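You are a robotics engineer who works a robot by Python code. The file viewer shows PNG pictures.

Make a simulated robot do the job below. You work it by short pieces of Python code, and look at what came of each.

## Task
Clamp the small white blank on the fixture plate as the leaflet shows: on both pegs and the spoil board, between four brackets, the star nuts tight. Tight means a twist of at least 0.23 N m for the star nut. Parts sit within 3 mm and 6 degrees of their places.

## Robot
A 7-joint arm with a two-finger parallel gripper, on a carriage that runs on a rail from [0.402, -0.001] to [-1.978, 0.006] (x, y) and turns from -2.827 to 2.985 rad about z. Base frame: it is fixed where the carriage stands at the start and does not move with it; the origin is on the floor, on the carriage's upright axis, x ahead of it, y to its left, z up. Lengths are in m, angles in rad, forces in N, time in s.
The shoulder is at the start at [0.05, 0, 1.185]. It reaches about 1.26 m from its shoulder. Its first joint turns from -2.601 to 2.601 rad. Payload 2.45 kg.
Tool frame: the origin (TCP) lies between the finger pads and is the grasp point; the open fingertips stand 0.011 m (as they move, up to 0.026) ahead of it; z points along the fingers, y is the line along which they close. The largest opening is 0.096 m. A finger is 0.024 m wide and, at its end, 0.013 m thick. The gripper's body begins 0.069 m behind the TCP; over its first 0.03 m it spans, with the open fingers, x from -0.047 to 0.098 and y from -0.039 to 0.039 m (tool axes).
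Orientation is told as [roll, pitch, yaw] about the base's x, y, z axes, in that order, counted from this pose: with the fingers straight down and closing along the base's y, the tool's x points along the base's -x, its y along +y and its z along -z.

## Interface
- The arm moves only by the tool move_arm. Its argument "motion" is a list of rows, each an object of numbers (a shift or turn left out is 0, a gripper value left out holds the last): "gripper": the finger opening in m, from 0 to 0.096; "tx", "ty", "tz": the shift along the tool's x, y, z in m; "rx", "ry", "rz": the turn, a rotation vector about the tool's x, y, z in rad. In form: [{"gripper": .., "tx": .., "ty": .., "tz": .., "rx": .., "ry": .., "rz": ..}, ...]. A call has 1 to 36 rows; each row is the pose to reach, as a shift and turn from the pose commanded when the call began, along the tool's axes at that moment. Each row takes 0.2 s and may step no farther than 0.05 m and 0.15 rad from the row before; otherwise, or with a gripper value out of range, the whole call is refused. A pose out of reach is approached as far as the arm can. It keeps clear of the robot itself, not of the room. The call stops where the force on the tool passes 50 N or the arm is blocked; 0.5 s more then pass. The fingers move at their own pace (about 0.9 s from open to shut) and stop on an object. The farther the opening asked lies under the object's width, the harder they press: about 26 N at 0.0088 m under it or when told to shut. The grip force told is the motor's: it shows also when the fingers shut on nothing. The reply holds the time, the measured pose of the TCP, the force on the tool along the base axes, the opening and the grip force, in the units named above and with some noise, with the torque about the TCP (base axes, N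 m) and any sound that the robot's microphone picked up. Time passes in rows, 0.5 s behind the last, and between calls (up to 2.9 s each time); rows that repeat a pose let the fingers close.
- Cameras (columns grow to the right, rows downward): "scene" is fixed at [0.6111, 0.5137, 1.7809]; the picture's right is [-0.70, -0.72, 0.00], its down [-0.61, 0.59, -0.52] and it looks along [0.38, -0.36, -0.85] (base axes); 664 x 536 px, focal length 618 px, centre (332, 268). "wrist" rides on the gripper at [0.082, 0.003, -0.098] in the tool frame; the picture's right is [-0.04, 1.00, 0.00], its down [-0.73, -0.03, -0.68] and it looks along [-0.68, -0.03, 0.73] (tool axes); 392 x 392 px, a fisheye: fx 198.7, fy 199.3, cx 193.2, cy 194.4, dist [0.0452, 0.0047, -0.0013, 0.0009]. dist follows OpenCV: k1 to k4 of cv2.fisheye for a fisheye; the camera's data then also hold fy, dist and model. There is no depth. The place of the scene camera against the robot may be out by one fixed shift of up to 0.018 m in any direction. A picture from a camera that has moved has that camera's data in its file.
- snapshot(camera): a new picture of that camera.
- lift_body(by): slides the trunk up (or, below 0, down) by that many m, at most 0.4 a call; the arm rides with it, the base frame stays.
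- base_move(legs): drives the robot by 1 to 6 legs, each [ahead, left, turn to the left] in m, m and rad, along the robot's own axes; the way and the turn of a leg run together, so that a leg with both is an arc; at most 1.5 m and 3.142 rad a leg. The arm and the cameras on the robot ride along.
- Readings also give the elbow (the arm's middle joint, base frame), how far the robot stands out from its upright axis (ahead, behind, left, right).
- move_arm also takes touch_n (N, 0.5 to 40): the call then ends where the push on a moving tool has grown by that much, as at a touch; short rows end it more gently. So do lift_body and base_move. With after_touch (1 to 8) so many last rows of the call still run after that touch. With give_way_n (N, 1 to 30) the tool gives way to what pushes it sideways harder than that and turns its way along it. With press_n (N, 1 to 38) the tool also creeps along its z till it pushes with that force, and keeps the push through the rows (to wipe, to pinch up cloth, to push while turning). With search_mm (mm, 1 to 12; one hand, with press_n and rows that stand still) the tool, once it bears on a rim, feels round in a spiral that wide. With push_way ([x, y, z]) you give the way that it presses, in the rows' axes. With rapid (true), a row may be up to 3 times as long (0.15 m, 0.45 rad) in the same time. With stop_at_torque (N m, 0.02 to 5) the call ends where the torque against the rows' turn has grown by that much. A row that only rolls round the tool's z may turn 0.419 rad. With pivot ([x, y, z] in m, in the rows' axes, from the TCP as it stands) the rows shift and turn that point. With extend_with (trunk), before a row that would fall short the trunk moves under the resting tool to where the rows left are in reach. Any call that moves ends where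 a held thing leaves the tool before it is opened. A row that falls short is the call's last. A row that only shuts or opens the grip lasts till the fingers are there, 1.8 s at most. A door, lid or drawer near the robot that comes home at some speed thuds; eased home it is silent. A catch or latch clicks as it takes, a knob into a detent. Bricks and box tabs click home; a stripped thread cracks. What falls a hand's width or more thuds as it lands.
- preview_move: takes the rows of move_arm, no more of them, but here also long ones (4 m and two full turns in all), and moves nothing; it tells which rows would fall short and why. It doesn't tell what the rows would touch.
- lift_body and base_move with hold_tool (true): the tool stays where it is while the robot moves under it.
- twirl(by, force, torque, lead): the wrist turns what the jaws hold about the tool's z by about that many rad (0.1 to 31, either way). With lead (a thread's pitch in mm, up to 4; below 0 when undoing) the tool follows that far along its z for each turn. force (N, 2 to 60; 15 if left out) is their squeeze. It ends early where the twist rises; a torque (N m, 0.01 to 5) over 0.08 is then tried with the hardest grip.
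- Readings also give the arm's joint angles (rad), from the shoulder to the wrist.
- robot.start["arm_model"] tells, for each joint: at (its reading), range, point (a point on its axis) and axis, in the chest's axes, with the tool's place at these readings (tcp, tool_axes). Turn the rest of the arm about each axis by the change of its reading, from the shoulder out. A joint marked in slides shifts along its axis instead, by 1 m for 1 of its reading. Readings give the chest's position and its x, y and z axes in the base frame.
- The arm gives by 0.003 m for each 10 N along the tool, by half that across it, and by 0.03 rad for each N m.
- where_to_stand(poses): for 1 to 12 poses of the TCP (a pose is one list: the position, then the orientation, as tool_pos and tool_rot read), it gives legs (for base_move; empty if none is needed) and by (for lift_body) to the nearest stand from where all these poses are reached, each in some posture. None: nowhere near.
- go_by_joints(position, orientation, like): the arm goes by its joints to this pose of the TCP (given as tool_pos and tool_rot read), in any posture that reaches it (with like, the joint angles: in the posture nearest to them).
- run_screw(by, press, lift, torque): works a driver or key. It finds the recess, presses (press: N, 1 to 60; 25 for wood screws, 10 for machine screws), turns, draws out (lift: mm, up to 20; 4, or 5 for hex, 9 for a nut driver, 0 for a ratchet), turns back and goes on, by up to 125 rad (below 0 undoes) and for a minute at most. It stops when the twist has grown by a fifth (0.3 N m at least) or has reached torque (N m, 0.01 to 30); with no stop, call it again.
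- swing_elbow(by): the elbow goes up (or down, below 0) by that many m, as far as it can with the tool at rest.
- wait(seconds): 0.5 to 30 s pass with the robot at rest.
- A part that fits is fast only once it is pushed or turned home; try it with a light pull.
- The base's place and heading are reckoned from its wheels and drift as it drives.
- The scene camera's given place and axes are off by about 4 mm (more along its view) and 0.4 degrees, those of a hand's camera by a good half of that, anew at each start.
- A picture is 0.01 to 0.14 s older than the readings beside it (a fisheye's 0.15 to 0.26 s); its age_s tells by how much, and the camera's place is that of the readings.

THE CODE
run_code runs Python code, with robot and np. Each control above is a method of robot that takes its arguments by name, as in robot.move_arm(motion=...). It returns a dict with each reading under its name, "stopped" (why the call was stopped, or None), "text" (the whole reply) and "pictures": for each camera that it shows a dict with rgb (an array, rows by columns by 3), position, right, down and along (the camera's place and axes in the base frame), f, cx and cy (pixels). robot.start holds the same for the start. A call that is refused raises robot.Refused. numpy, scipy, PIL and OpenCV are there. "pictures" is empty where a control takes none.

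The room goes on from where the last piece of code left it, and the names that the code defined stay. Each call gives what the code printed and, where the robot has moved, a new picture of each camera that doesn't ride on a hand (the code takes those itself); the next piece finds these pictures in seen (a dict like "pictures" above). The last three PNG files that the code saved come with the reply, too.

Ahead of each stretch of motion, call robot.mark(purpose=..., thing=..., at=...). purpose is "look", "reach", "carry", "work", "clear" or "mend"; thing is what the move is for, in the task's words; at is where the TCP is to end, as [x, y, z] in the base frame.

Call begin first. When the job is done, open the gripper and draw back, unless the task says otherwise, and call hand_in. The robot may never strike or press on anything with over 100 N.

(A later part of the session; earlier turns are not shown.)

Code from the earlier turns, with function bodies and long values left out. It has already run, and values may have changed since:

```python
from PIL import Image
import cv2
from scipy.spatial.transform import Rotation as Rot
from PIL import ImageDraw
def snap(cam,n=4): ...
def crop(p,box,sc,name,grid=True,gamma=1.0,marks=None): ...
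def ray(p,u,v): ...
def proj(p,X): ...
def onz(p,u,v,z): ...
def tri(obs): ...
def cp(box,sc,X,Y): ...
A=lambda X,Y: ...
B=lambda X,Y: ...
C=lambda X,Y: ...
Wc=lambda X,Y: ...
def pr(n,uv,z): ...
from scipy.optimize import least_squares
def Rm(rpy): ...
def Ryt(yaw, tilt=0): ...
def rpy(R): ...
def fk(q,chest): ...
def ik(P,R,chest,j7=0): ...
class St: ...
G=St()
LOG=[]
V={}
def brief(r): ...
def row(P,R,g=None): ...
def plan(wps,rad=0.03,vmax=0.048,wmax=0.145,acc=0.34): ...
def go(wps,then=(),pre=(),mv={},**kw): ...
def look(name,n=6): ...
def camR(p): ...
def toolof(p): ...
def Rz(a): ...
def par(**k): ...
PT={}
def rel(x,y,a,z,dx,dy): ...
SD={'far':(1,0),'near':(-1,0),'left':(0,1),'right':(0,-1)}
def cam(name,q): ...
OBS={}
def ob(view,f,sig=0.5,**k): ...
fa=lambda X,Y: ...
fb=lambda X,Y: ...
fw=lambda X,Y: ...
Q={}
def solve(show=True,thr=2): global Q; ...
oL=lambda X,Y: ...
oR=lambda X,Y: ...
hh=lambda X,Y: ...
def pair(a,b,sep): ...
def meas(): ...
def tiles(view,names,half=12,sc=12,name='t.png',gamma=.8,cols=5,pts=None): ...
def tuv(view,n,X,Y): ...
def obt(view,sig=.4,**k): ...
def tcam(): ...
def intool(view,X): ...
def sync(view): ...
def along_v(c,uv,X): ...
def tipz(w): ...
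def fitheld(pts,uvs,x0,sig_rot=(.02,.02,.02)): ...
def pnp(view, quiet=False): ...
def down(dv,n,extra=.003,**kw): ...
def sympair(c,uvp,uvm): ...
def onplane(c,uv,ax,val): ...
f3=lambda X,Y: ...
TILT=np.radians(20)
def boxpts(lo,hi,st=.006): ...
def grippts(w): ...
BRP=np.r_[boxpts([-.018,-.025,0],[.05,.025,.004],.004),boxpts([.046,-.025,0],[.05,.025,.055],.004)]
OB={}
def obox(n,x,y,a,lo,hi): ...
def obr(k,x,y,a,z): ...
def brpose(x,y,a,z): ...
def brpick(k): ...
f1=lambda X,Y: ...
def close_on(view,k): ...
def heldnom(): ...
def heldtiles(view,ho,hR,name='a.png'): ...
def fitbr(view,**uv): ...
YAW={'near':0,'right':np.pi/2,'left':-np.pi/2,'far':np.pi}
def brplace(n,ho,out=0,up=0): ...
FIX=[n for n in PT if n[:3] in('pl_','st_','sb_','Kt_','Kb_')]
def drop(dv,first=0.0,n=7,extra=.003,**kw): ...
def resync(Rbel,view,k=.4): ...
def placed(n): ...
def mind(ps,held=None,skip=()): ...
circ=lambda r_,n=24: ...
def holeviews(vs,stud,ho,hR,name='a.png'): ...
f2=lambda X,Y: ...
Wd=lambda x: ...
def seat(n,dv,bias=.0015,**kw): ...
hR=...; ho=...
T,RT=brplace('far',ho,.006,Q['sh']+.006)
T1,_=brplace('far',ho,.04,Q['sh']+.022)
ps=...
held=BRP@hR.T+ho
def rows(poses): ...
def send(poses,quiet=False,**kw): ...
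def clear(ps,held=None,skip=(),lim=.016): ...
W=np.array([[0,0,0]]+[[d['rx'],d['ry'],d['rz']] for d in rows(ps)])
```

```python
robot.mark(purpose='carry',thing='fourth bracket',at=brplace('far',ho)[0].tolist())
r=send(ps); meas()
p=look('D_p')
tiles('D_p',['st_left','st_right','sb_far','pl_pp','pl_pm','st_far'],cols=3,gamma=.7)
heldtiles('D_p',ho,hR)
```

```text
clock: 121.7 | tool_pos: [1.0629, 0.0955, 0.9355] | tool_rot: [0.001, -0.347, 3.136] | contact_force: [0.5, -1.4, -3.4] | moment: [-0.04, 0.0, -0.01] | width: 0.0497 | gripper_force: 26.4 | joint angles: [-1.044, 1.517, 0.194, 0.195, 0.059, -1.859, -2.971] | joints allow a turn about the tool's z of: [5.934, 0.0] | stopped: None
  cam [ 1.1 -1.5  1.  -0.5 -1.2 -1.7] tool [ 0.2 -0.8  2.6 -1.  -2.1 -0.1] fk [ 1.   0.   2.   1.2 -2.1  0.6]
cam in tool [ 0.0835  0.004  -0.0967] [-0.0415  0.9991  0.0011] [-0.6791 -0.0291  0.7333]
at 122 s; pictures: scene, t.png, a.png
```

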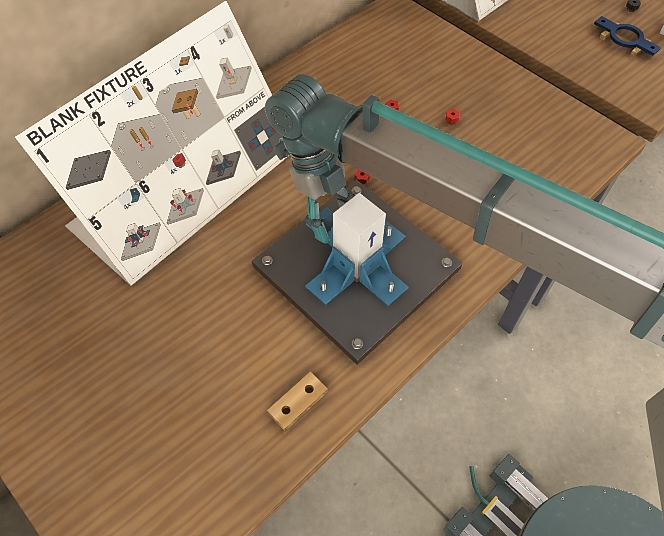

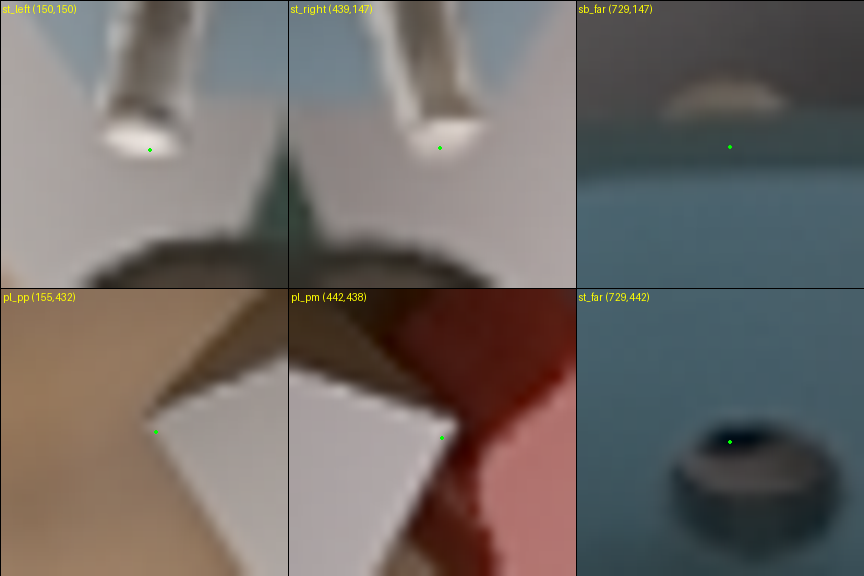

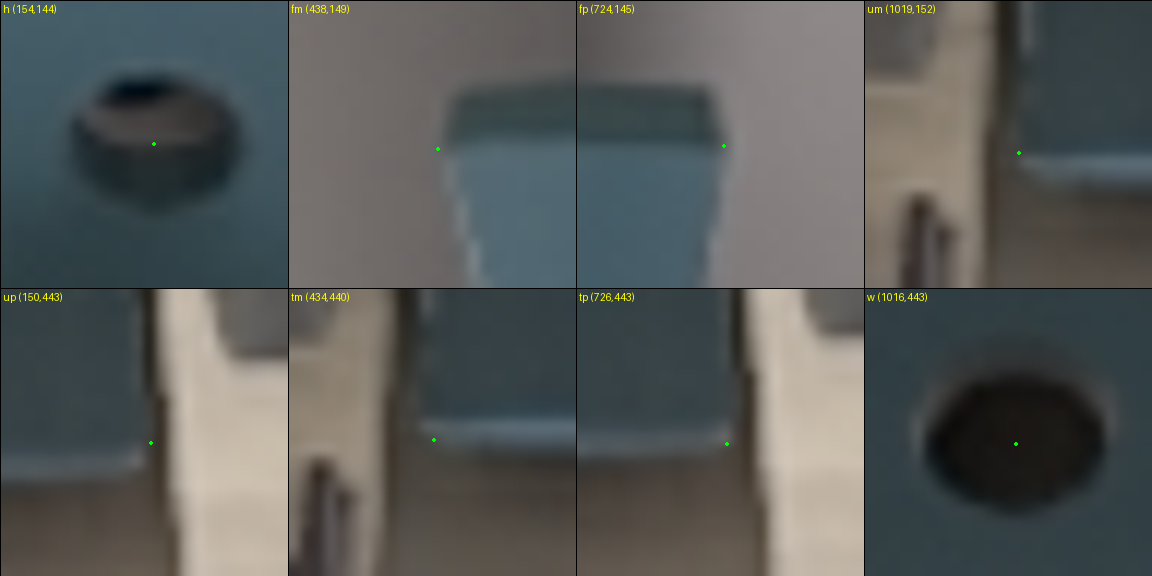

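```python
obt('D_p',.4,st_left=(141,139),st_right=(448,137),pl_pp=(143,423),pl_pm=(461,422))
obt('D_p',.7,sb_far=(725,128))
c=pnp('D_p'); dv=PT['st_far'](Q)-(c['TP']+c['TR']@ho); print(dv, Rot.from_matrix(c['TR']@hR).as_euler('xyz'),YAW['far']+Q['pa'])
assert np.linalg.norm(dv[:2])<.009
dv=dv+[0,0,.003]
r=send([(G.P+dv*.6,G.R),(G.P+dv,G.R)]); meas()
p=look('D_q'); tiles('D_q',['st_left','st_right','sb_far','pl_pp','pl_pm','st_far'],cols=3,gamma=.7)
```

```text
pnp [-1.4  0.  -0.3  0.3  1.  -0.5] res [ 0.8  1.1 -0.4  0.9 -0.1 -1.1 -1.  -0.3  0.5  0.3] TP [1.0624 0.0948 0.9336] [ 0.0003 -0.3489  3.1342]
[-0.0057  0.0016 -0.0067] [-0.0054 -0.007   3.1291] 3.1364572091026575
clock: 122.5 | tool_pos: [1.0588, 0.0972, 0.9302] | tool_rot: [0.001, -0.347, 3.135] | contact_force: [-0.4, -0.4, -3.1] | moment: [-0.01, 0.01, -0.04] | width: 0.0497 | gripper_force: 26.2 | joint angles: [-1.045, 1.511, 0.192, 0.194, 0.059, -1.854, -2.967] | joints allow a turn about the tool's z of: [5.934, 0.0] | stopped: None
  cam [ 1.4 -3.   1.6 -1.4 -1.4  0. ] tool [ 1.8 -0.6  1.1 -1.  -2.1 -1.1] fk [ 3.  -1.3  1.  -0.3 -1.1 -2.4]
cam in tool [ 0.0816  0.0052 -0.0983] [-0.0393  0.9992 -0.0005] [-0.6791 -0.0263  0.7336]
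at 123 s; pictures: scene, t.png
```

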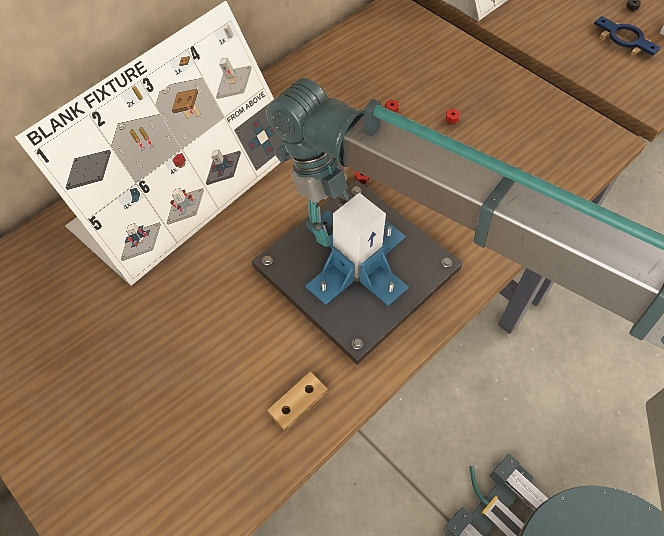

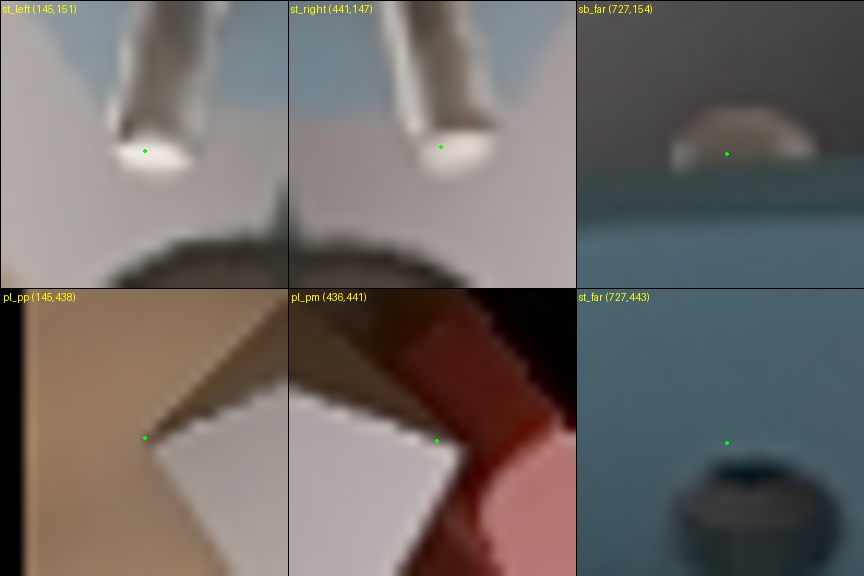

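```python
obt('D_q',.4,st_left=(154,154),st_right=(457,153),pl_pp=(148,449),pl_pm=(466,448))
obt('D_q',.6,sb_far=(744,157))
c=pnp('D_q'); dv=PT['sb_far'](Q)-(c['TP']+c['TR']@ho); print(dv)
assert np.linalg.norm(dv[:2])<.0025
r=seat('far',dv); meas()
p=look('D_i'); crop(p,(130,85,260,245),6,'a.png',gamma=.7)
```

```text
pnp [-0.2  1.1 -0.9  0.3  0.9 -1.2] res [ 0.3  1.   0.   0.3 -0.3 -1.6 -1.2  0.1  0.1  0.3] TP [1.0582 0.0959 0.9298] [ 0.0011 -0.3485  3.1349]
[-0.0015  0.0004 -0.0273]
clock: 125.2 | tool_pos: [1.0573, 0.0982, 0.9035] | tool_rot: [0.001, -0.347, 3.135] | contact_force: [-0.7, -0.7, 0.2] | moment: [-0.02, 0.03, -0.02] | width: 0.0497 | gripper_force: 25.9 | joint angles: [-1.047, 1.478, 0.192, 0.194, 0.059, -1.822, -2.967] | joints allow a turn about the tool's z of: [5.934, 0.0] | stopped in row 9: the force on the tool changed by as much as was asked; the commanded pose now lies on the row's line, as far along as the tool got | stopped: stopped in row 9: the force on the tool changed by as much as was asked; the commanded pose now lies on the row's line, as far along as the tool got
  cam [-0.5 -1.3  0.2 -0.2  1.   0.1] tool [0. 0. 0. 0. 0. 0.] fk [ 0.1 -0.5 -1.1  0.3  1.8 -1.1]
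cam in tool [ 0.0816  0.0043 -0.098 ] [-0.0402  0.9992 -0.0001] [-0.6793 -0.0273  0.7333]
at 125 s; pictures: scene, a.png
```

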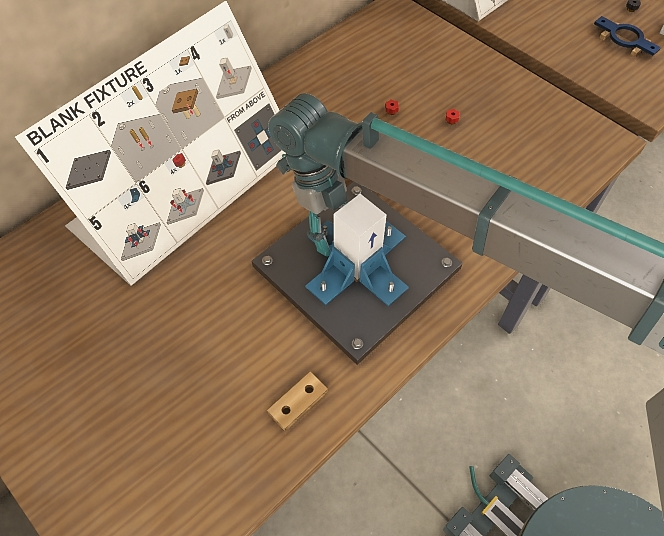

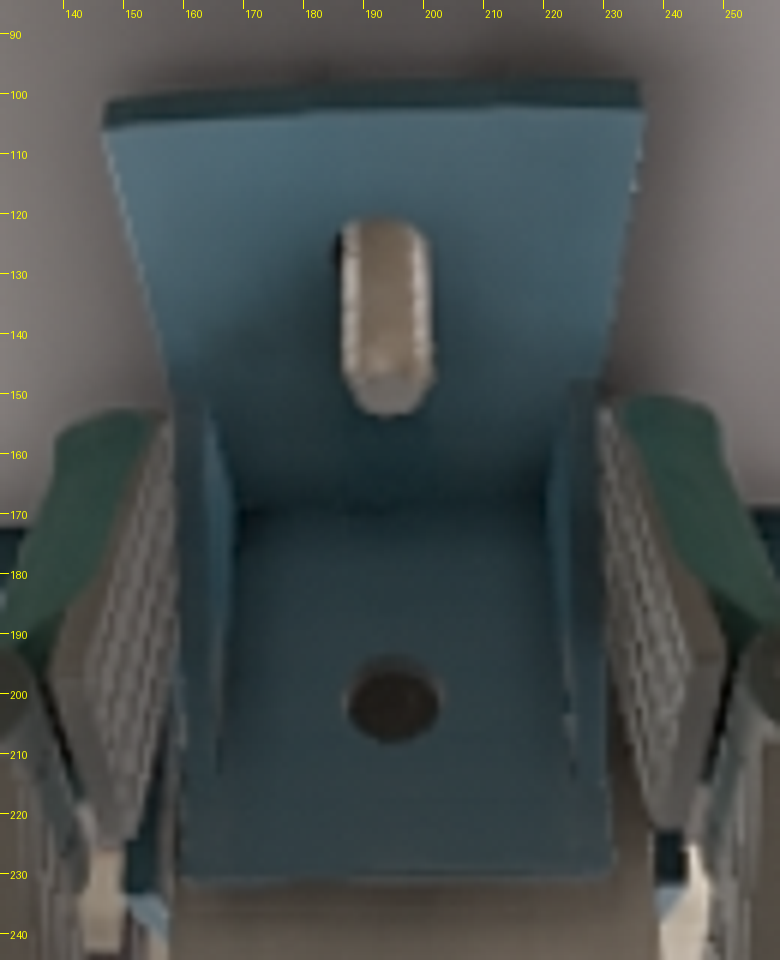

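```python
def rect(view,ctr,half=.024,n=300,p=None):
    c=cam(view,Q); g=np.linspace(-half,half,n); X,Y=np.meshgrid(g,-g)
    U=proj(c,np.c_[X.ravel(),Y.ravel(),np.zeros(n*n)]+ctr).astype(np.float32)
    return cv2.remap((V[view] if p is None else p)['rgb'].astype(np.float32),U[:,0].reshape(n,n),U[:,1].reshape(n,n),cv2.INTER_CUBIC)
def rects(lst,name='a.png',cols=4):
    ims=[]
    for v,ctr in lst:
        im=Image.fromarray(np.clip(rect(v,ctr),0,255).astype(np.uint8)); d=ImageDraw.Draw(im); d.text((3,3),v,fill=(255,255,0))
        for a in range(0,360,30): d.text((145+135*np.cos(np.radians(a)),145-135*np.sin(np.radians(a))),str(a),fill=(255,255,0))
        d.ellipse([148,148,151,151],fill=(0,255,0)); ims.append(np.array(im))
    while len(ims)%cols: ims.append(ims[0]*0)
    Image.fromarray(np.vstack([np.hstack(ims[i:i+cols]) for i in range(0,len(ims),cols)])).save(name)
N=lambda i:PT['n%d'%i](Q)
rects([('S0',N(i)) for i in range(1,5)]+[('D_g',N(1)),('D_p',N(1)),('k_p',N(1)),('D_h',N(2))])
```

```text
at 125 s; pictures: a.png
```

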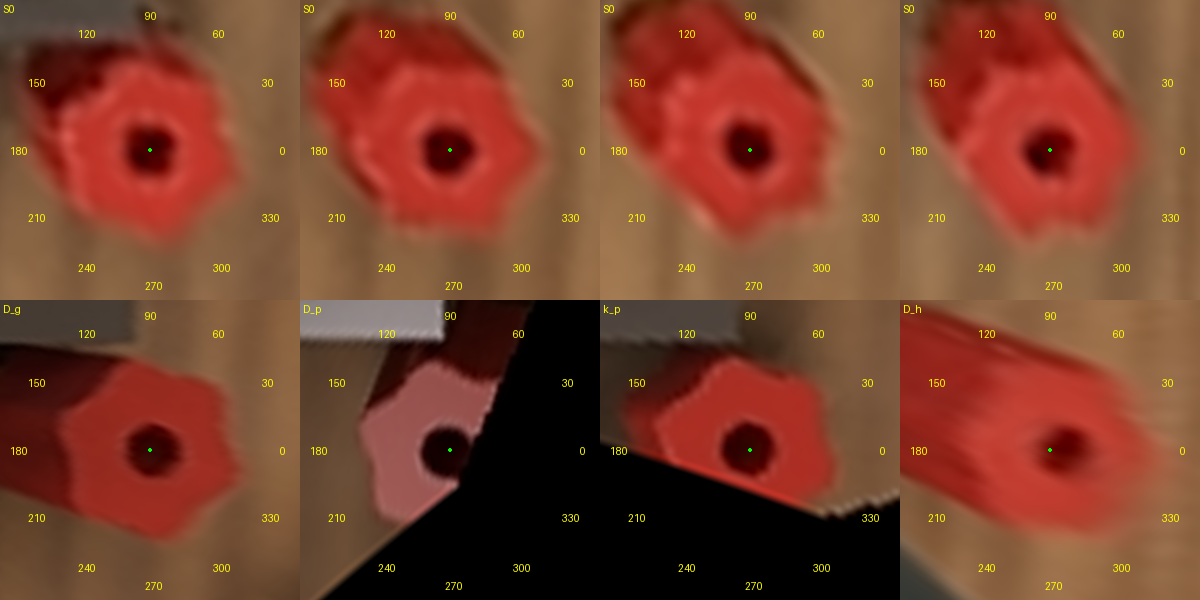

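```python
resync(RT,'D_i'); placed('far')
NY={1:102,2:119,3:23,4:10}
def nutpick(i): return np.array([Q['n%dx'%i],Q['n%dy'%i],Q['tz']+.0112+.026]),Ryt(np.radians(NY[i]))
T,RN=nutpick(1); P0=G.P.copy(); G.g=.072
back=P0+[.04,0,.06]
ps=plan([(back,Ryt(3.1,.3),.072),([1.125,.02,.97],Ryt(2.2,.1),.056),(T+[0,0,.055],RN,.044),(T+[0,0,.005],RN,.044)],rad=.025,vmax=.032,acc=.25)
t=clear(ps); print(mind(ps)); assert mind(ps[:-2])>.006 and 'every' in t
robot.mark(purpose='clear',thing='fourth bracket',at=back.tolist())
send([(G.P,G.R,.072)],quiet=True)
robot.mark(purpose='reach',thing='first star nut',at=T.tolist())
r=send(ps); meas()
p=look('n1_g'); crop(p,(135,110,255,230),8,'a.png',gamma=.8,marks=proj(cam('n1_g',Q),[N(1),PT['pl_pm'](Q)]))
S6=snap('scene',8); crop(S6,(290,180,420,320),7,'b.png')
```

```text
16 rows; box-blank 15mm@1, fing-blank 14mm@1, fing-brfarw 10mm@1, fing-brfarg 10mm@2, fing-brfarb 16mm@1, fing-plate 9mm@16, fing-nut1 4mm@16
every row is in reach
0.003948341331348306
clock: 129.7 | tool_pos: [1.1318, -0.0513, 0.8924] | tool_rot: [-0.003, -0.004, 1.779] | contact_force: [0.7, 0.8, -1.1] | moment: [-0.04, 0.02, 0.01] | width: 0.044 | gripper_force: 0.1 | joint angles: [-0.869, 1.48, 0.187, 0.188, 0.003, -1.478, -1.796] | joints allow a turn about the tool's z of: [4.712, -1.222] | stopped: None
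  cam [-0.9 -1.3 -1.5  1.9 -2.3  0.6] tool [-0.3 -0.7 -1.2  4.5 -2.1 -1.2] fk [-0.  -0.7 -1.5  3.  -2.2 -0.2]
cam in tool [ 0.0822  0.0035 -0.0978] [-0.0384  0.9993  0.0001] [-0.6767 -0.026   0.7358]
at 130 s; pictures: scene, a.png, b.png
```

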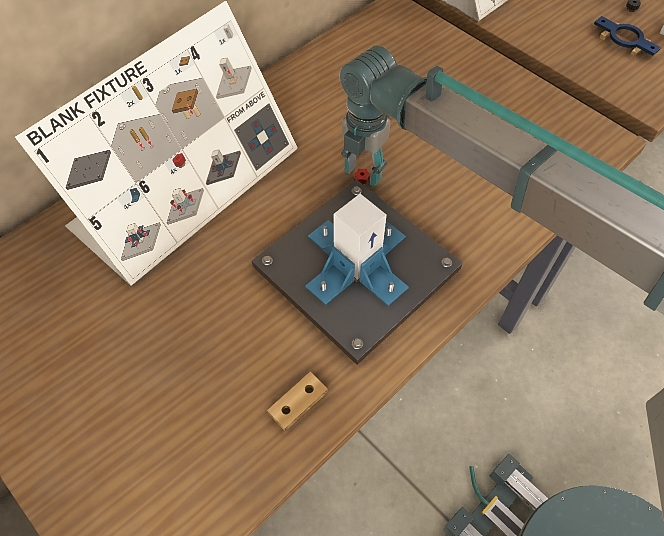

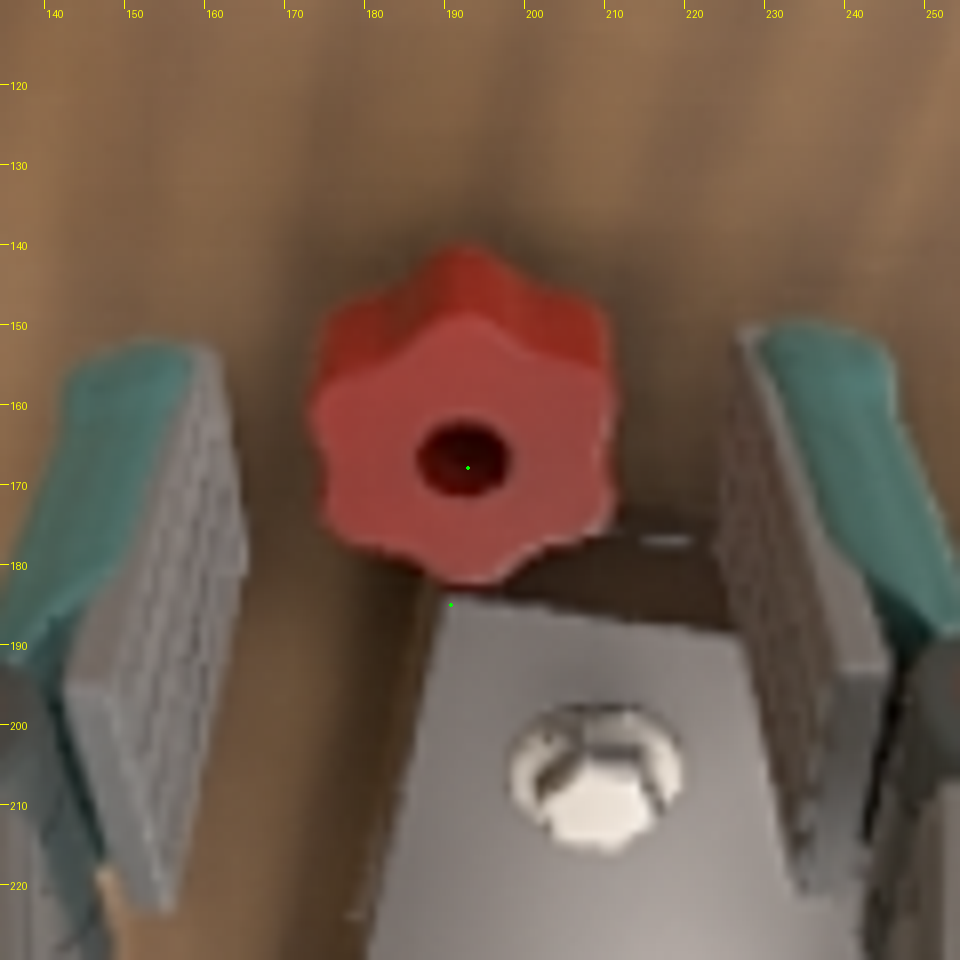

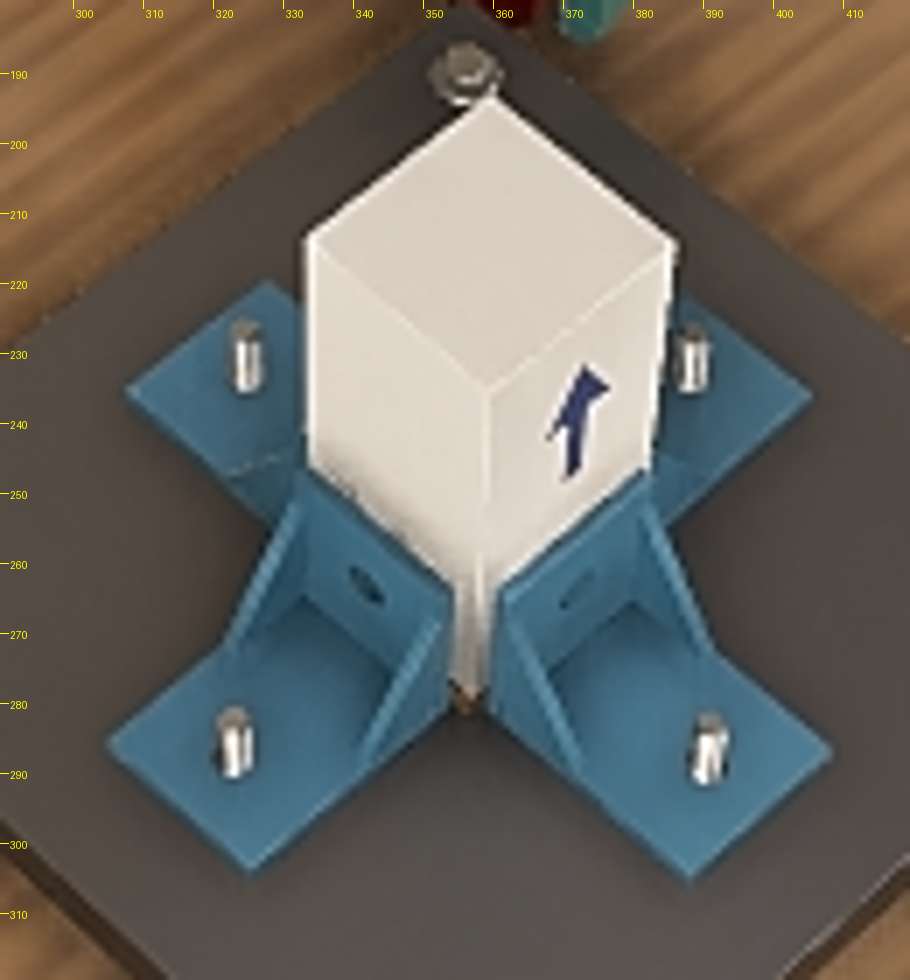

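```python
f1=lambda X,Y:cp((135,110),8,X,Y)
ob('n1_g',f1,.25,n1=(464,460)); ob('n1_g',f1,.6,pl_pm=(443,596))
solve(show=['m','n','px','py','pz','pa','tz','sh','sr','rt','ft'])
def fkof(p):
    for P,R,r in LOG[::-1]:
        if np.allclose(r['tool_pos'],p['P']): a=np.array(r['chest axes']); return fk(r['joint angles'],np.zeros(3))[0]@a+r['chest position']
D=[]
for v in sorted(set(k[0] for k in OBS)-{'S0','W1'}):
    c=cam(v,Q);p=V[v]; D.append(np.r_[toolof(p)[0]-c['TP'],p['P']-c['TP'],fkof(p)-c['TP']])
D=np.array(D)*1e3; print(D.mean(0).round(2),D.std(0).round(2))
BT=D.mean(0)[3:6]/1e3; BF=D.mean(0)[6:]/1e3
def pnp(view,quiet=False):
    obs=[(PT[n](Q),uv,s) for (v,n),(uv,s) in OBS.items() if v==view]; p=V[view]; P0=toolof(p)[0]; F_=fkof(p)
    X=np.array([o[0] for o in obs]);U=np.array([o[1] for o in obs]);S_=np.array([o[2] for o in obs])[:,None]
    def res(x):
        q=dict(Q); q.update({view+'_%d'%i:x[i] for i in range(6)})
        return np.r_[((proj(cam(view,q),X)-U)/S_).ravel() if len(obs) else [],x[:3]/.001,x[3:]/.0015,(P0+x[:3]+BT-p['P'])/.0007,(P0+x[:3]+BF-F_)/.0008]
    s=least_squares(res,np.zeros(6),loss='soft_l1',f_scale=2,x_scale=.001); Q.update({view+'_%d'%i:s.x[i] for i in range(6)})
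    c=cam(view,Q)
    if not quiet: print('pnp',(s.x*1e3).round(1),'res',s.fun[:-12].round(1),'TP',c['TP'],rpy(c['TR']))
    return c
c=pnp('n1_g'); print(intool('n1_g',N(1)))
```

```text
rms 0.5511159377731691
  out ('peg1_h', 'tool2') [-0.1865 -2.1106]
mx -0.0004±0.0003; my -0.0002±0.0001; mz 0.0020±0.0010; ma 0.0050±0.0013; mb -0.0034±0.0016; mc -0.0016±0.0014; px 1.0019±0.0002; py 0.0967±0.0003; pa -0.0049±0.0011; pz 0.8709±0.0010; sr 0.0797±0.0001; sh 0.0243±0.0001; tz 0.8511±0.0010; ft 0.0227±0.0012; rt 0.0047±0.0002; nh 0.0208±0.0004; n1x 1.1322±0.0004; n1y -0.0507±0.0004; n2x 1.1959±0.0009; n2y -0.1005±0.0009; n3x 1.2176±0.0009; n3y -0.2274±0.0008; n4x 1.1124±0.0008; n4y -0.2951±0.0010; n1_g_0 -0.0005±0.0005; n1_g_1 0.0004±0.0007; n1_g_2 0.0004±0.0008; n1_g_3 0.0000±0.0015; n1_g_4 0.0000±0.0015; n1_g_5 0.0000±0.0015
[ 0.04  0.02 -0.02  0.36  0.13 -0.03 -0.11  1.04 -0.72] [0.78 0.94 0.9  0.52 0.72 0.99 1.11 0.83 1.08]
pnp [-0.4  0.2  0.6  0.   0.1  0.1] res [0.3 0.2 0.6 0.2] TP [ 1.1309 -0.0517  0.8927] [-0.0025 -0.0015  1.7809]
[-0.0006 -0.0014  0.0208]
at 130 s; pictures: none, as the robot has not moved
```

```python
def nutclose(view,d):
    c=cam(view,Q); dv=c['TR']@(np.array(d)-[0,0,.0165]); print('dv',dv); assert np.linalg.norm(dv)<.009
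    T=G.P+dv; return send([(G.P+dv*.6,G.R,.04),(T,G.R,.035),(T,G.R,.016)])
r=nutclose('n1_g',intool('n1_g',N(1))); meas()
def nutview(view,name='a.png'):
    crop(V[view],(160,125,230,200),13,name,gamma=.8,marks=proj(tcam(),[[0,0,z] for z in(.0145,.0165,.0185)]))
p=look('n1_h'); nutview('n1_h')
```

```text
dv [ 0.0013  0.0009 -0.0043]
clock: 130.7 | tool_pos: [1.1323, -0.049, 0.8864] | tool_rot: [-0.003, -0.002, 1.779] | contact_force: [0.4, -0.2, 0.9] | moment: [-0.02, -0.01, 0.02] | width: 0.0298 | gripper_force: 25.8 | joint angles: [-0.873, 1.475, 0.187, 0.188, 0.003, -1.471, -1.792] | joints allow a turn about the tool's z of: [4.712, -1.222] | stopped: None
  cam [-1.7 -0.2 -1.9  2.6 -2.3 -0.4] tool [-1.1  0.7 -2.9  2.6 -2.5 -1.2] fk [-1.4  1.7 -1.4  3.  -4.2 -0.3]
cam in tool [ 0.0828  0.0036 -0.099 ] [-0.0394  0.9992  0.0001] [-0.6786 -0.0267  0.7339]
at 131 s; pictures: scene, a.png
```

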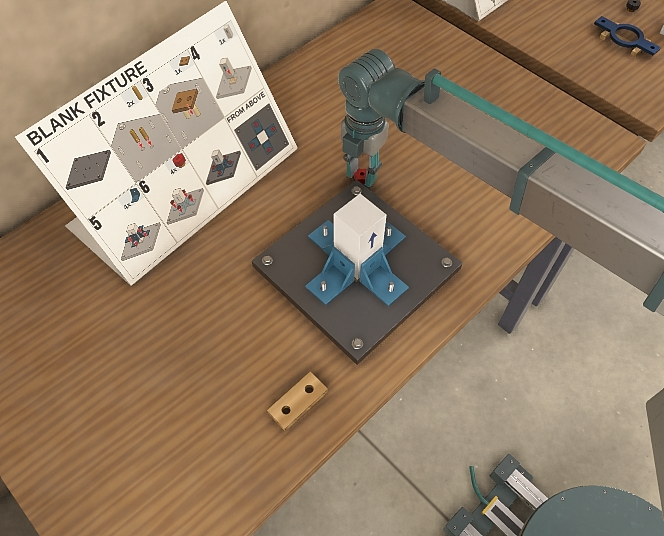

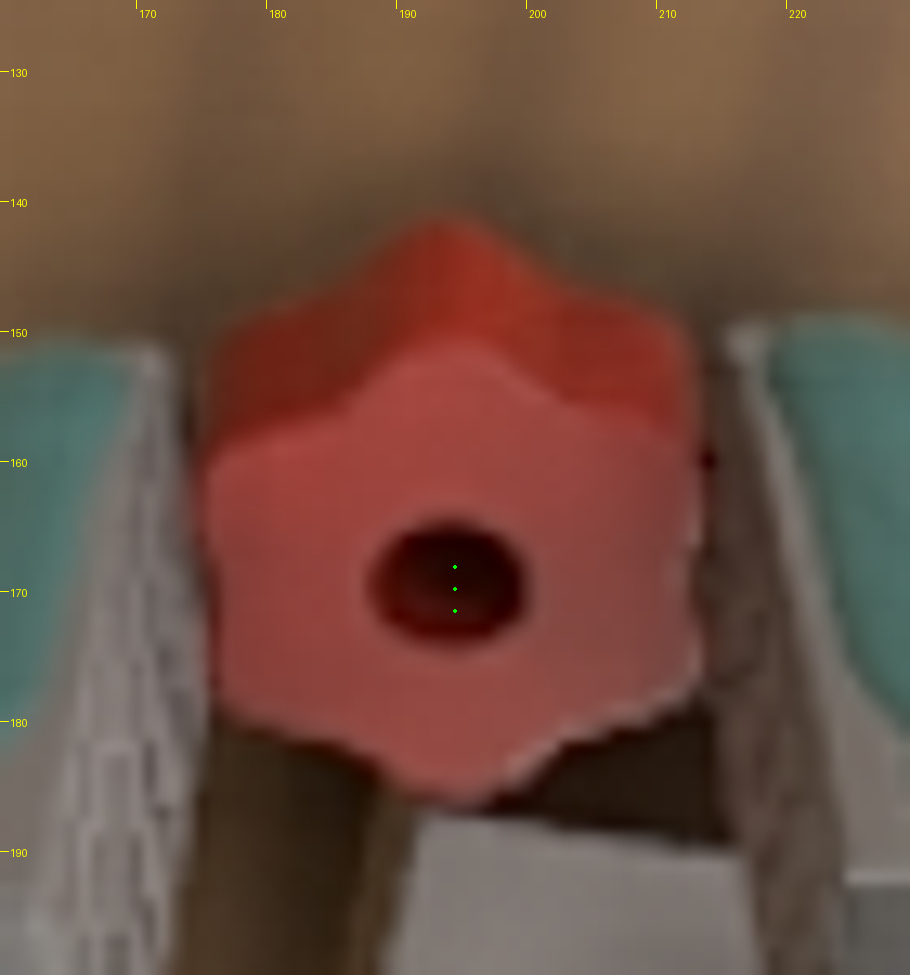

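```python
fN=lambda X,Y:cp((160,125),13,X,Y)
def nutheld(view,X,Y):
    c=pnp(view,quiet=True); z=c['TP'][2]-(Q['tz']+Q['nh']); no=onz(tcam(),*fN(X,Y),z); print('nut top in tool',no); return no
no=nutheld('n1_h',448,584)
SY={'far':147,'near':123,'left':33,'right':57}
def nutplace(n,no,up=0):
    R=Ryt(np.radians(SY[n])+Q['pa']); return PT['st_'+n](Q)+[0,0,up+Q['nh']]-R@no,R
def nutpts(no): return np.vstack([no+circ(.015)+[0,0,z] for z in(0,.006,.013)]+[no+circ(.008)+[0,0,.0205]])
OB.pop('nut1')
T,RT=nutplace('far',no,.005)
ps=plan([([G.P[0],G.P[1],T[2]+.01],G.R),(T+[.006,-.004,.018],RT),(T,RT)],rad=.025,vmax=.03,acc=.2)
t=clear(ps,nutpts(no)); assert mind(ps[3:-2],nutpts(no))>.006 and 'every' in t
robot.mark(purpose='carry',thing='first star nut',at=nutplace('far',no)[0].tolist())
r=send(ps); meas()
p=look('n1_p'); c=pnp('n1_p')
for n,(i,j) in SD.items(): PT['sm_'+n]=lambda q,n=n:PT['sb_'+n](q)+[0,0,q['rt']]
def studview(view,n,name='a.png'):
    c=cam(view,Q)
    crop(V[view],(160,115,230,190),13,name,gamma=.7,marks=np.r_[proj(c,PT['sm_'+n](Q)+circ(.004,12)),proj(c,PT['st_'+n](Q)+circ(.0032,12)),proj(tcam(),no)])
studview('n1_p','far')
crop(p,(0,0,392,392),3,'w.png',marks=proj(c,[PT[n](Q) for n in FIX]))
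```

```text
nut top in tool [ 0.0011 -0.0003  0.0155]
13 rows; fing-plate 7mm@1, held-table 9mm@1, held-plate 2mm@1, held-boltpm 14mm@1, body-blank 7mm@13, box-blank 11mm@13, fing-brfarw 12mm@13, fing-brfarg 4mm@13, held-studfar 6mm@13, held-brfarg 6mm@13
every row is in reach
clock: 133.8 | tool_pos: [1.0816, 0.0953, 0.934] | tool_rot: [-0.007, -0.008, 2.56] | contact_force: [0.1, 0.0, 0.7] | moment: [0.01, 0.01, 0.05] | width: 0.0298 | gripper_force: 26.0 | joint angles: [-1.052, 1.529, 0.166, 0.168, 0.009, -1.531, -2.393] | joints allow a turn about the tool's z of: [5.411, -0.524] | stopped: None
  cam [ 1.4 -2.7 -1.3  7.7  4.5  0.2] tool [ 1.1 -1.3 -2.4 10.2  2.8 -0.7] fk [ 1.2 -1.5 -1.8  8.6  3.4 -0.8]
cam in tool [ 0.0829  0.0036 -0.0992] [-0.0393  0.9993 -0.0028] [-0.6786 -0.0247  0.7341]
pnp [-0.3  0.6 -0.4  0.   0.   0. ] res [] TP [1.0816 0.0945 0.9347] [-0.004  -0.008   2.5609]
at 134 s; pictures: scene, a.png, w.png
```

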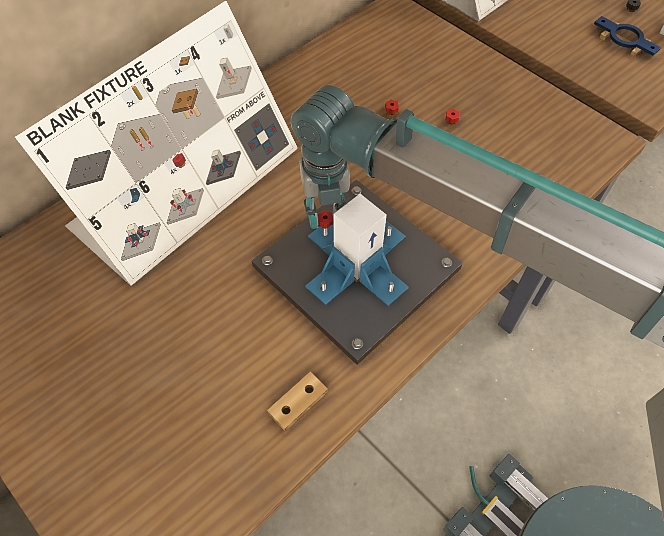

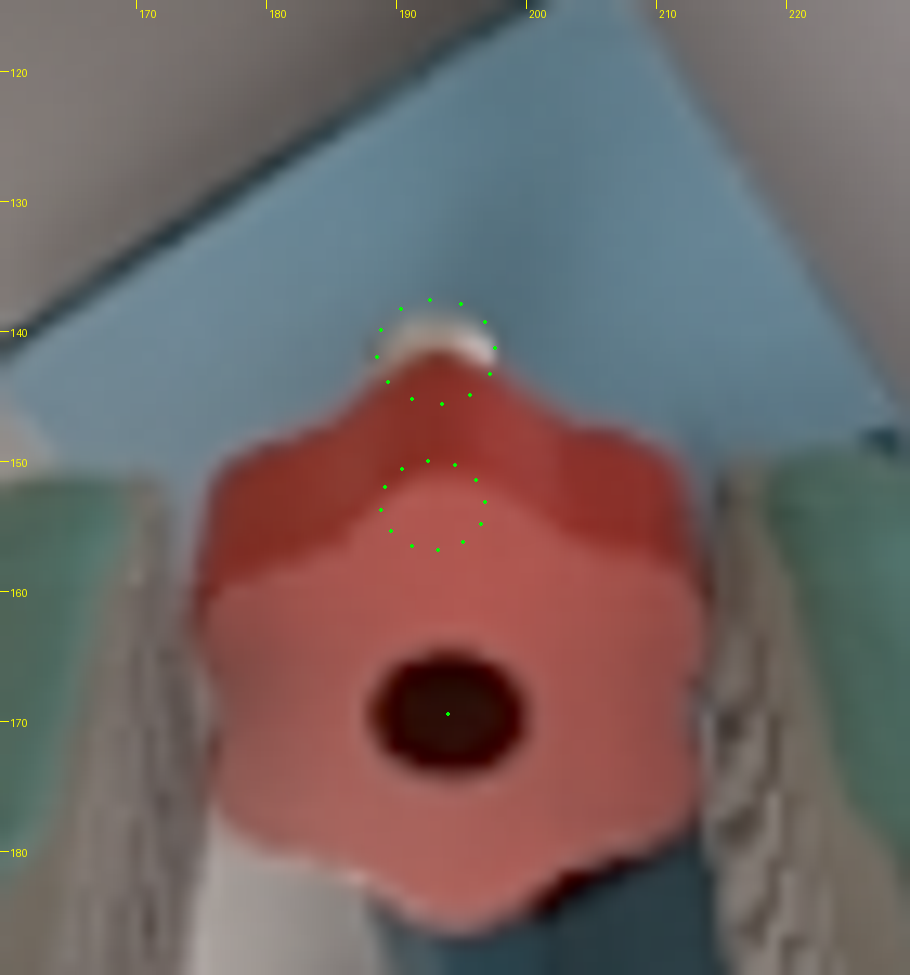

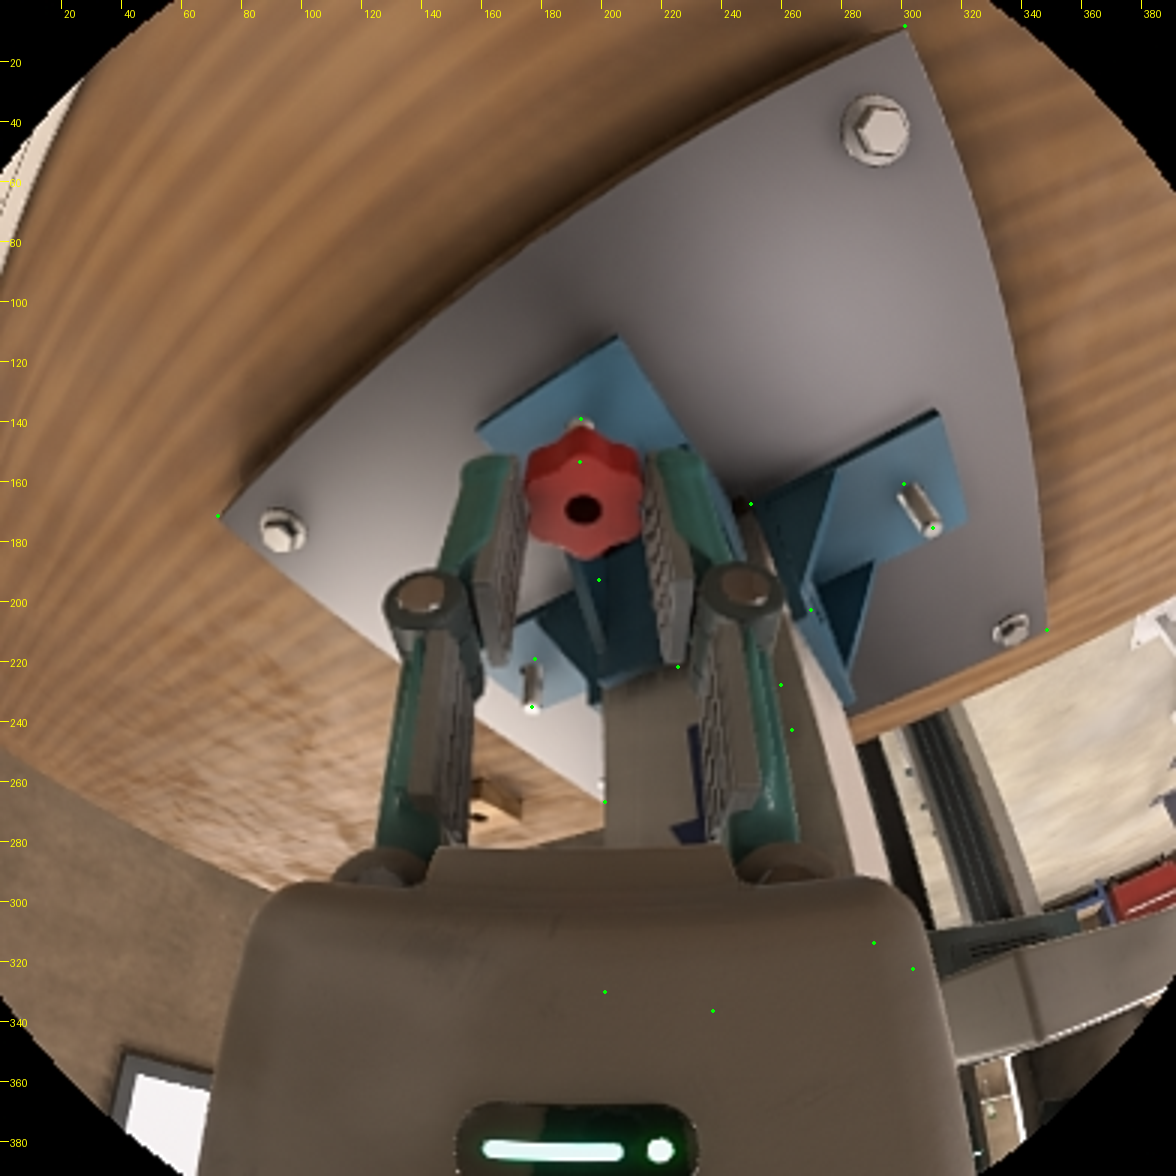

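```python
tiles('n1_p',['pl_pp','pl_pm','pl_mm','st_right','st_left','sm_far'],cols=3,gamma=.7)
```

```text
at 134 s; pictures: t.png
```

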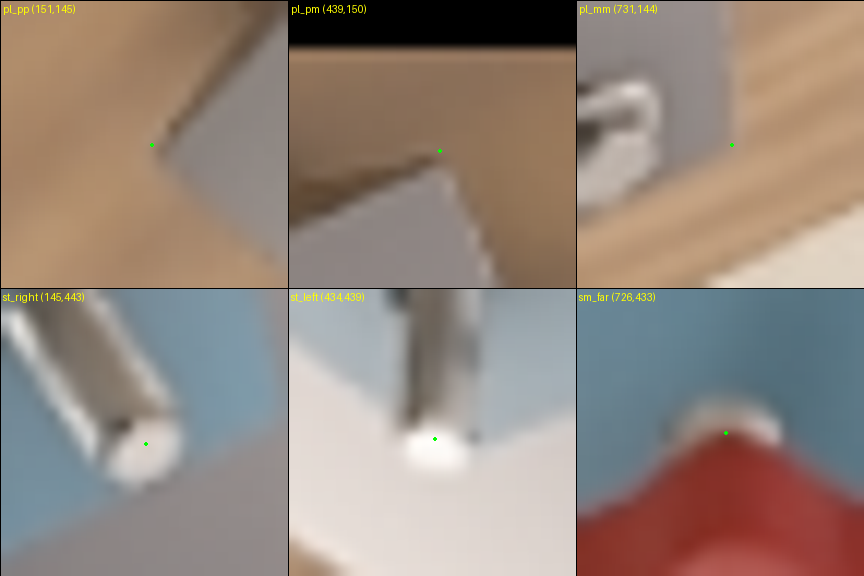

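```python
obt('n1_p',.4,pl_pp=(157,158),pl_pm=(445,165),pl_mm=(737,146),st_right=(144,452),st_left=(437,453)); obt('n1_p',.6,sm_far=(725,445))
c=pnp('n1_p'); nb=no+[0,0,Q['nh']]
dv=PT['st_far'](Q)-(c['TP']+c['TR']@nb); print(dv)
assert np.linalg.norm(dv[:2])<.0025
def nutdrop(dv,depth=.008,**kw):
    P0=G.P.copy(); dz=dv[2]-depth; n=int(np.ceil(-dz/.002)); Rb=G.R.copy()
    r=send([(P0+[dv[0],dv[1],dz*i/n],G.R) for i in range(n+1)],touch_n=4); return r
r=nutdrop(dv); meas()
p=look('n1_i'); c=pnp('n1_i'); tiles('n1_i',['pl_pp','pl_pm','pl_mm','st_right','st_left','sm_far'],cols=3,gamma=.7); studview('n1_i','far')
```

```text
pnp [ 0.4  0.3 -0.8 -0.6 -0.3 -0.6] res [-0.4 -0.6 -0.5 -0.7 -1.   0.9  0.6  0.3  0.2 -1.1  0.6 -0. ] TP [1.0823 0.0943 0.9344] [-0.0036 -0.0074  2.5603]
[-0.0017  0.0021 -0.0029]
Traceback (most recent call last):
  File "code80", line 5, in <module>
    assert np.linalg.norm(dv[:2])<.0025
           ^^^^^^^^^^^^^^^^^^^^^^^^^^^^
AssertionError
at 134 s; pictures: none, as the robot has not moved
```

```python
def track(v0,v1):
    c0=cam(v0,Q); c1=pnp(v1,quiet=True); s=4
    g=[cv2.resize((V[v]['rgb']/V[v]['rgb'].mean()).astype(np.float32),None,fx=s,fy=s,interpolation=cv2.INTER_CUBIC) for v in(v0,v1)]
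    for (v,n),(uv,sg) in list(OBS.items()):
        if v!=v0: continue
        pr_=uv+proj(c1,PT[n](Q))[0]-proj(c0,PT[n](Q))[0]
        if min(pr_)<5 or max(pr_)>386: continue
        h_=3 if n[:2]=='st' else 4
        if n[:2]=='sm': continue
        t=np.dstack([cv2.getRectSubPix(np.ascontiguousarray(g[0][...,k]),(2*(h_+2)*s+1,)*2,tuple(map(float,(uv+.5)*s-.5))) for k in range(3)])
        a=np.dstack([cv2.getRectSubPix(np.ascontiguousarray(g[1][...,k]),(2*(h_+6)*s+1,)*2,tuple(map(float,(pr_+.5)*s-.5))) for k in range(3)])
        m=cv2.matchTemplate(a,t,cv2.TM_CCOEFF_NORMED); y,x=np.unravel_index(m.argmax(),m.shape)
        if m.max()>.85 and 0<x<8*s and 0<y<8*s:
            dx=(m[y,x-1]-m[y,x+1])/(2*(m[y,x-1]-2*m[y,x]+m[y,x+1])); dy=(m[y-1,x]-m[y+1,x])/(2*(m[y-1,x]-2*m[y,x]+m[y+1,x]))
            OBS[(v1,n)]=(pr_+(np.array([x+dx,y+dy])-4*s)/s,sg)
    return pnp(v1)
G.R=Rot.from_rotvec([.004,.001,0]).as_matrix()@G.R
r=send([(G.P+dv*[1,1,0]+[0,0,-.0005],RT)]); meas()
p=look('n1_q'); c=track('n1_p','n1_q'); dv=PT['st_far'](Q)-(c['TP']+c['TR']@nb); print(dv)
assert np.linalg.norm(dv[:2])<.0018
r=nutdrop(dv); meas()
p=look('n1_i'); c=track('n1_q','n1_i'); print(PT['st_far'](Q)-(c['TP']+c['TR']@nb)); studview('n1_i','far')
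```

```text
clock: 134.6 | tool_pos: [1.08, 0.0963, 0.9342] | tool_rot: [-0.004, 0.003, 2.559] | contact_force: [-0.4, 0.1, -0.1] | moment: [0.0, -0.02, 0.03] | width: 0.0298 | gripper_force: 25.6 | joint angles: [-1.058, 1.529, 0.166, 0.168, 0.0, -1.525, -2.388] | joints allow a turn about the tool's z of: [5.411, -0.524] | stopped: None
  cam [ 2.1 -1.9 -1.6  0.1 -1.3 -2.7] tool [ 1.2 -2.4 -1.7  1.7 -4.7 -1.7] fk [ 3.6 -0.6 -1.3  0.8 -4.   0.6]
cam in tool [ 0.0827  0.0018 -0.098 ] [-0.0412  0.9991 -0.003 ] [-0.6799 -0.0258  0.7328]
pnp [ 0.1 -0.7 -0.5 -0.4 -0.5  0.6] res [ 0.4 -0.1 -0.3 -0.3 -0.9 -0.1  0.7 -0.   0.8 -1.2] TP [1.0811 0.096  0.9339] [-0.0007  0.0017  2.5586]
[-0.0007  0.0006 -0.0024]
Traceback (most recent call last):
  File "code81", line 22, in <module>
    r=nutdrop(dv); meas()
      ^^^^^^^
NameError: name 'nutdrop' is not defined
at 135 s; pictures: scene
```

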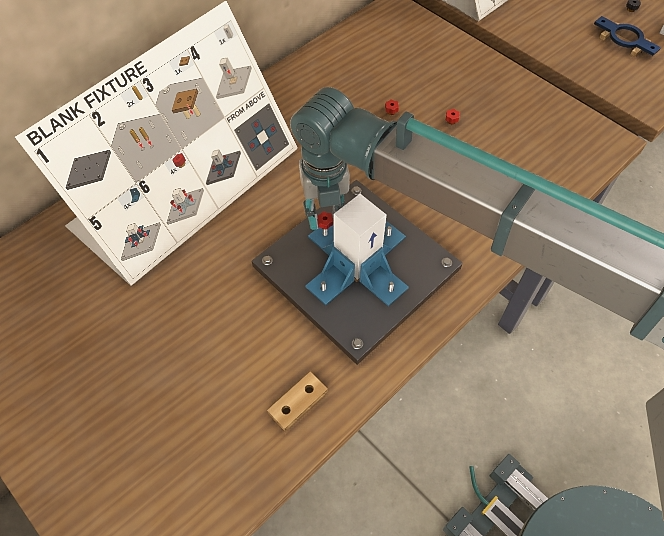

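```python
def nutdrop(dv,depth=.018,**kw):
    P0=G.P.copy(); dz=dv[2]-depth; n=int(np.ceil(-dz/.002))
    return send([(P0+[dv[0],dv[1],dz*i/n],G.R) for i in range(n+1)],touch_n=4)
r=nutdrop(dv); meas()
p=look('n1_i'); c=track('n1_q','n1_i'); print(PT['st_far'](Q)-(c['TP']+c['TR']@nb)); studview('n1_i','far')
S6=snap('scene',8); crop(S6,(295,185,355,260),12,'b.png')
```

```text
clock: 136.2 | tool_pos: [1.0792, 0.0994, 0.9306] | tool_rot: [-0.004, 0.003, 2.559] | contact_force: [0.0, -0.4, 1.3] | moment: [0.0, -0.02, 0.02] | width: 0.0298 | gripper_force: 25.7 | joint angles: [-1.059, 1.524, 0.166, 0.166, 0.002, -1.522, -2.384] | joints allow a turn about the tool's z of: [5.236, -0.524] | stopped in row 5: the force on the tool changed by as much as was asked; the commanded pose now lies on the row's line, as far along as the tool got | stopped: stopped in row 5: the force on the tool changed by as much as was asked; the commanded pose now lies on the row's line, as far along as the tool got
  cam [-0.1 -0.7  0.2  0.2  1.6  1.3] tool [0. 0. 0. 0. 0. 0.] fk [ 0.4 -0.6  0.1  0.7  2.9 -0.8]
cam in tool [ 0.0825  0.0034 -0.0981] [-0.0389  0.9993 -0.0005] [-0.6796 -0.0261  0.7331]
pnp [-0.1 -0.2 -0.1 -1.3  0.4 -1.7] res [ 0.4 -0.7 -0.7  1.   0.5  0.7 -0.1 -1.4] TP [1.0791 0.0985 0.9306] [-0.002   0.002   2.5586]
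[ 0.0013 -0.0019  0.0008]
at 136 s; pictures: scene, a.png, b.png
```

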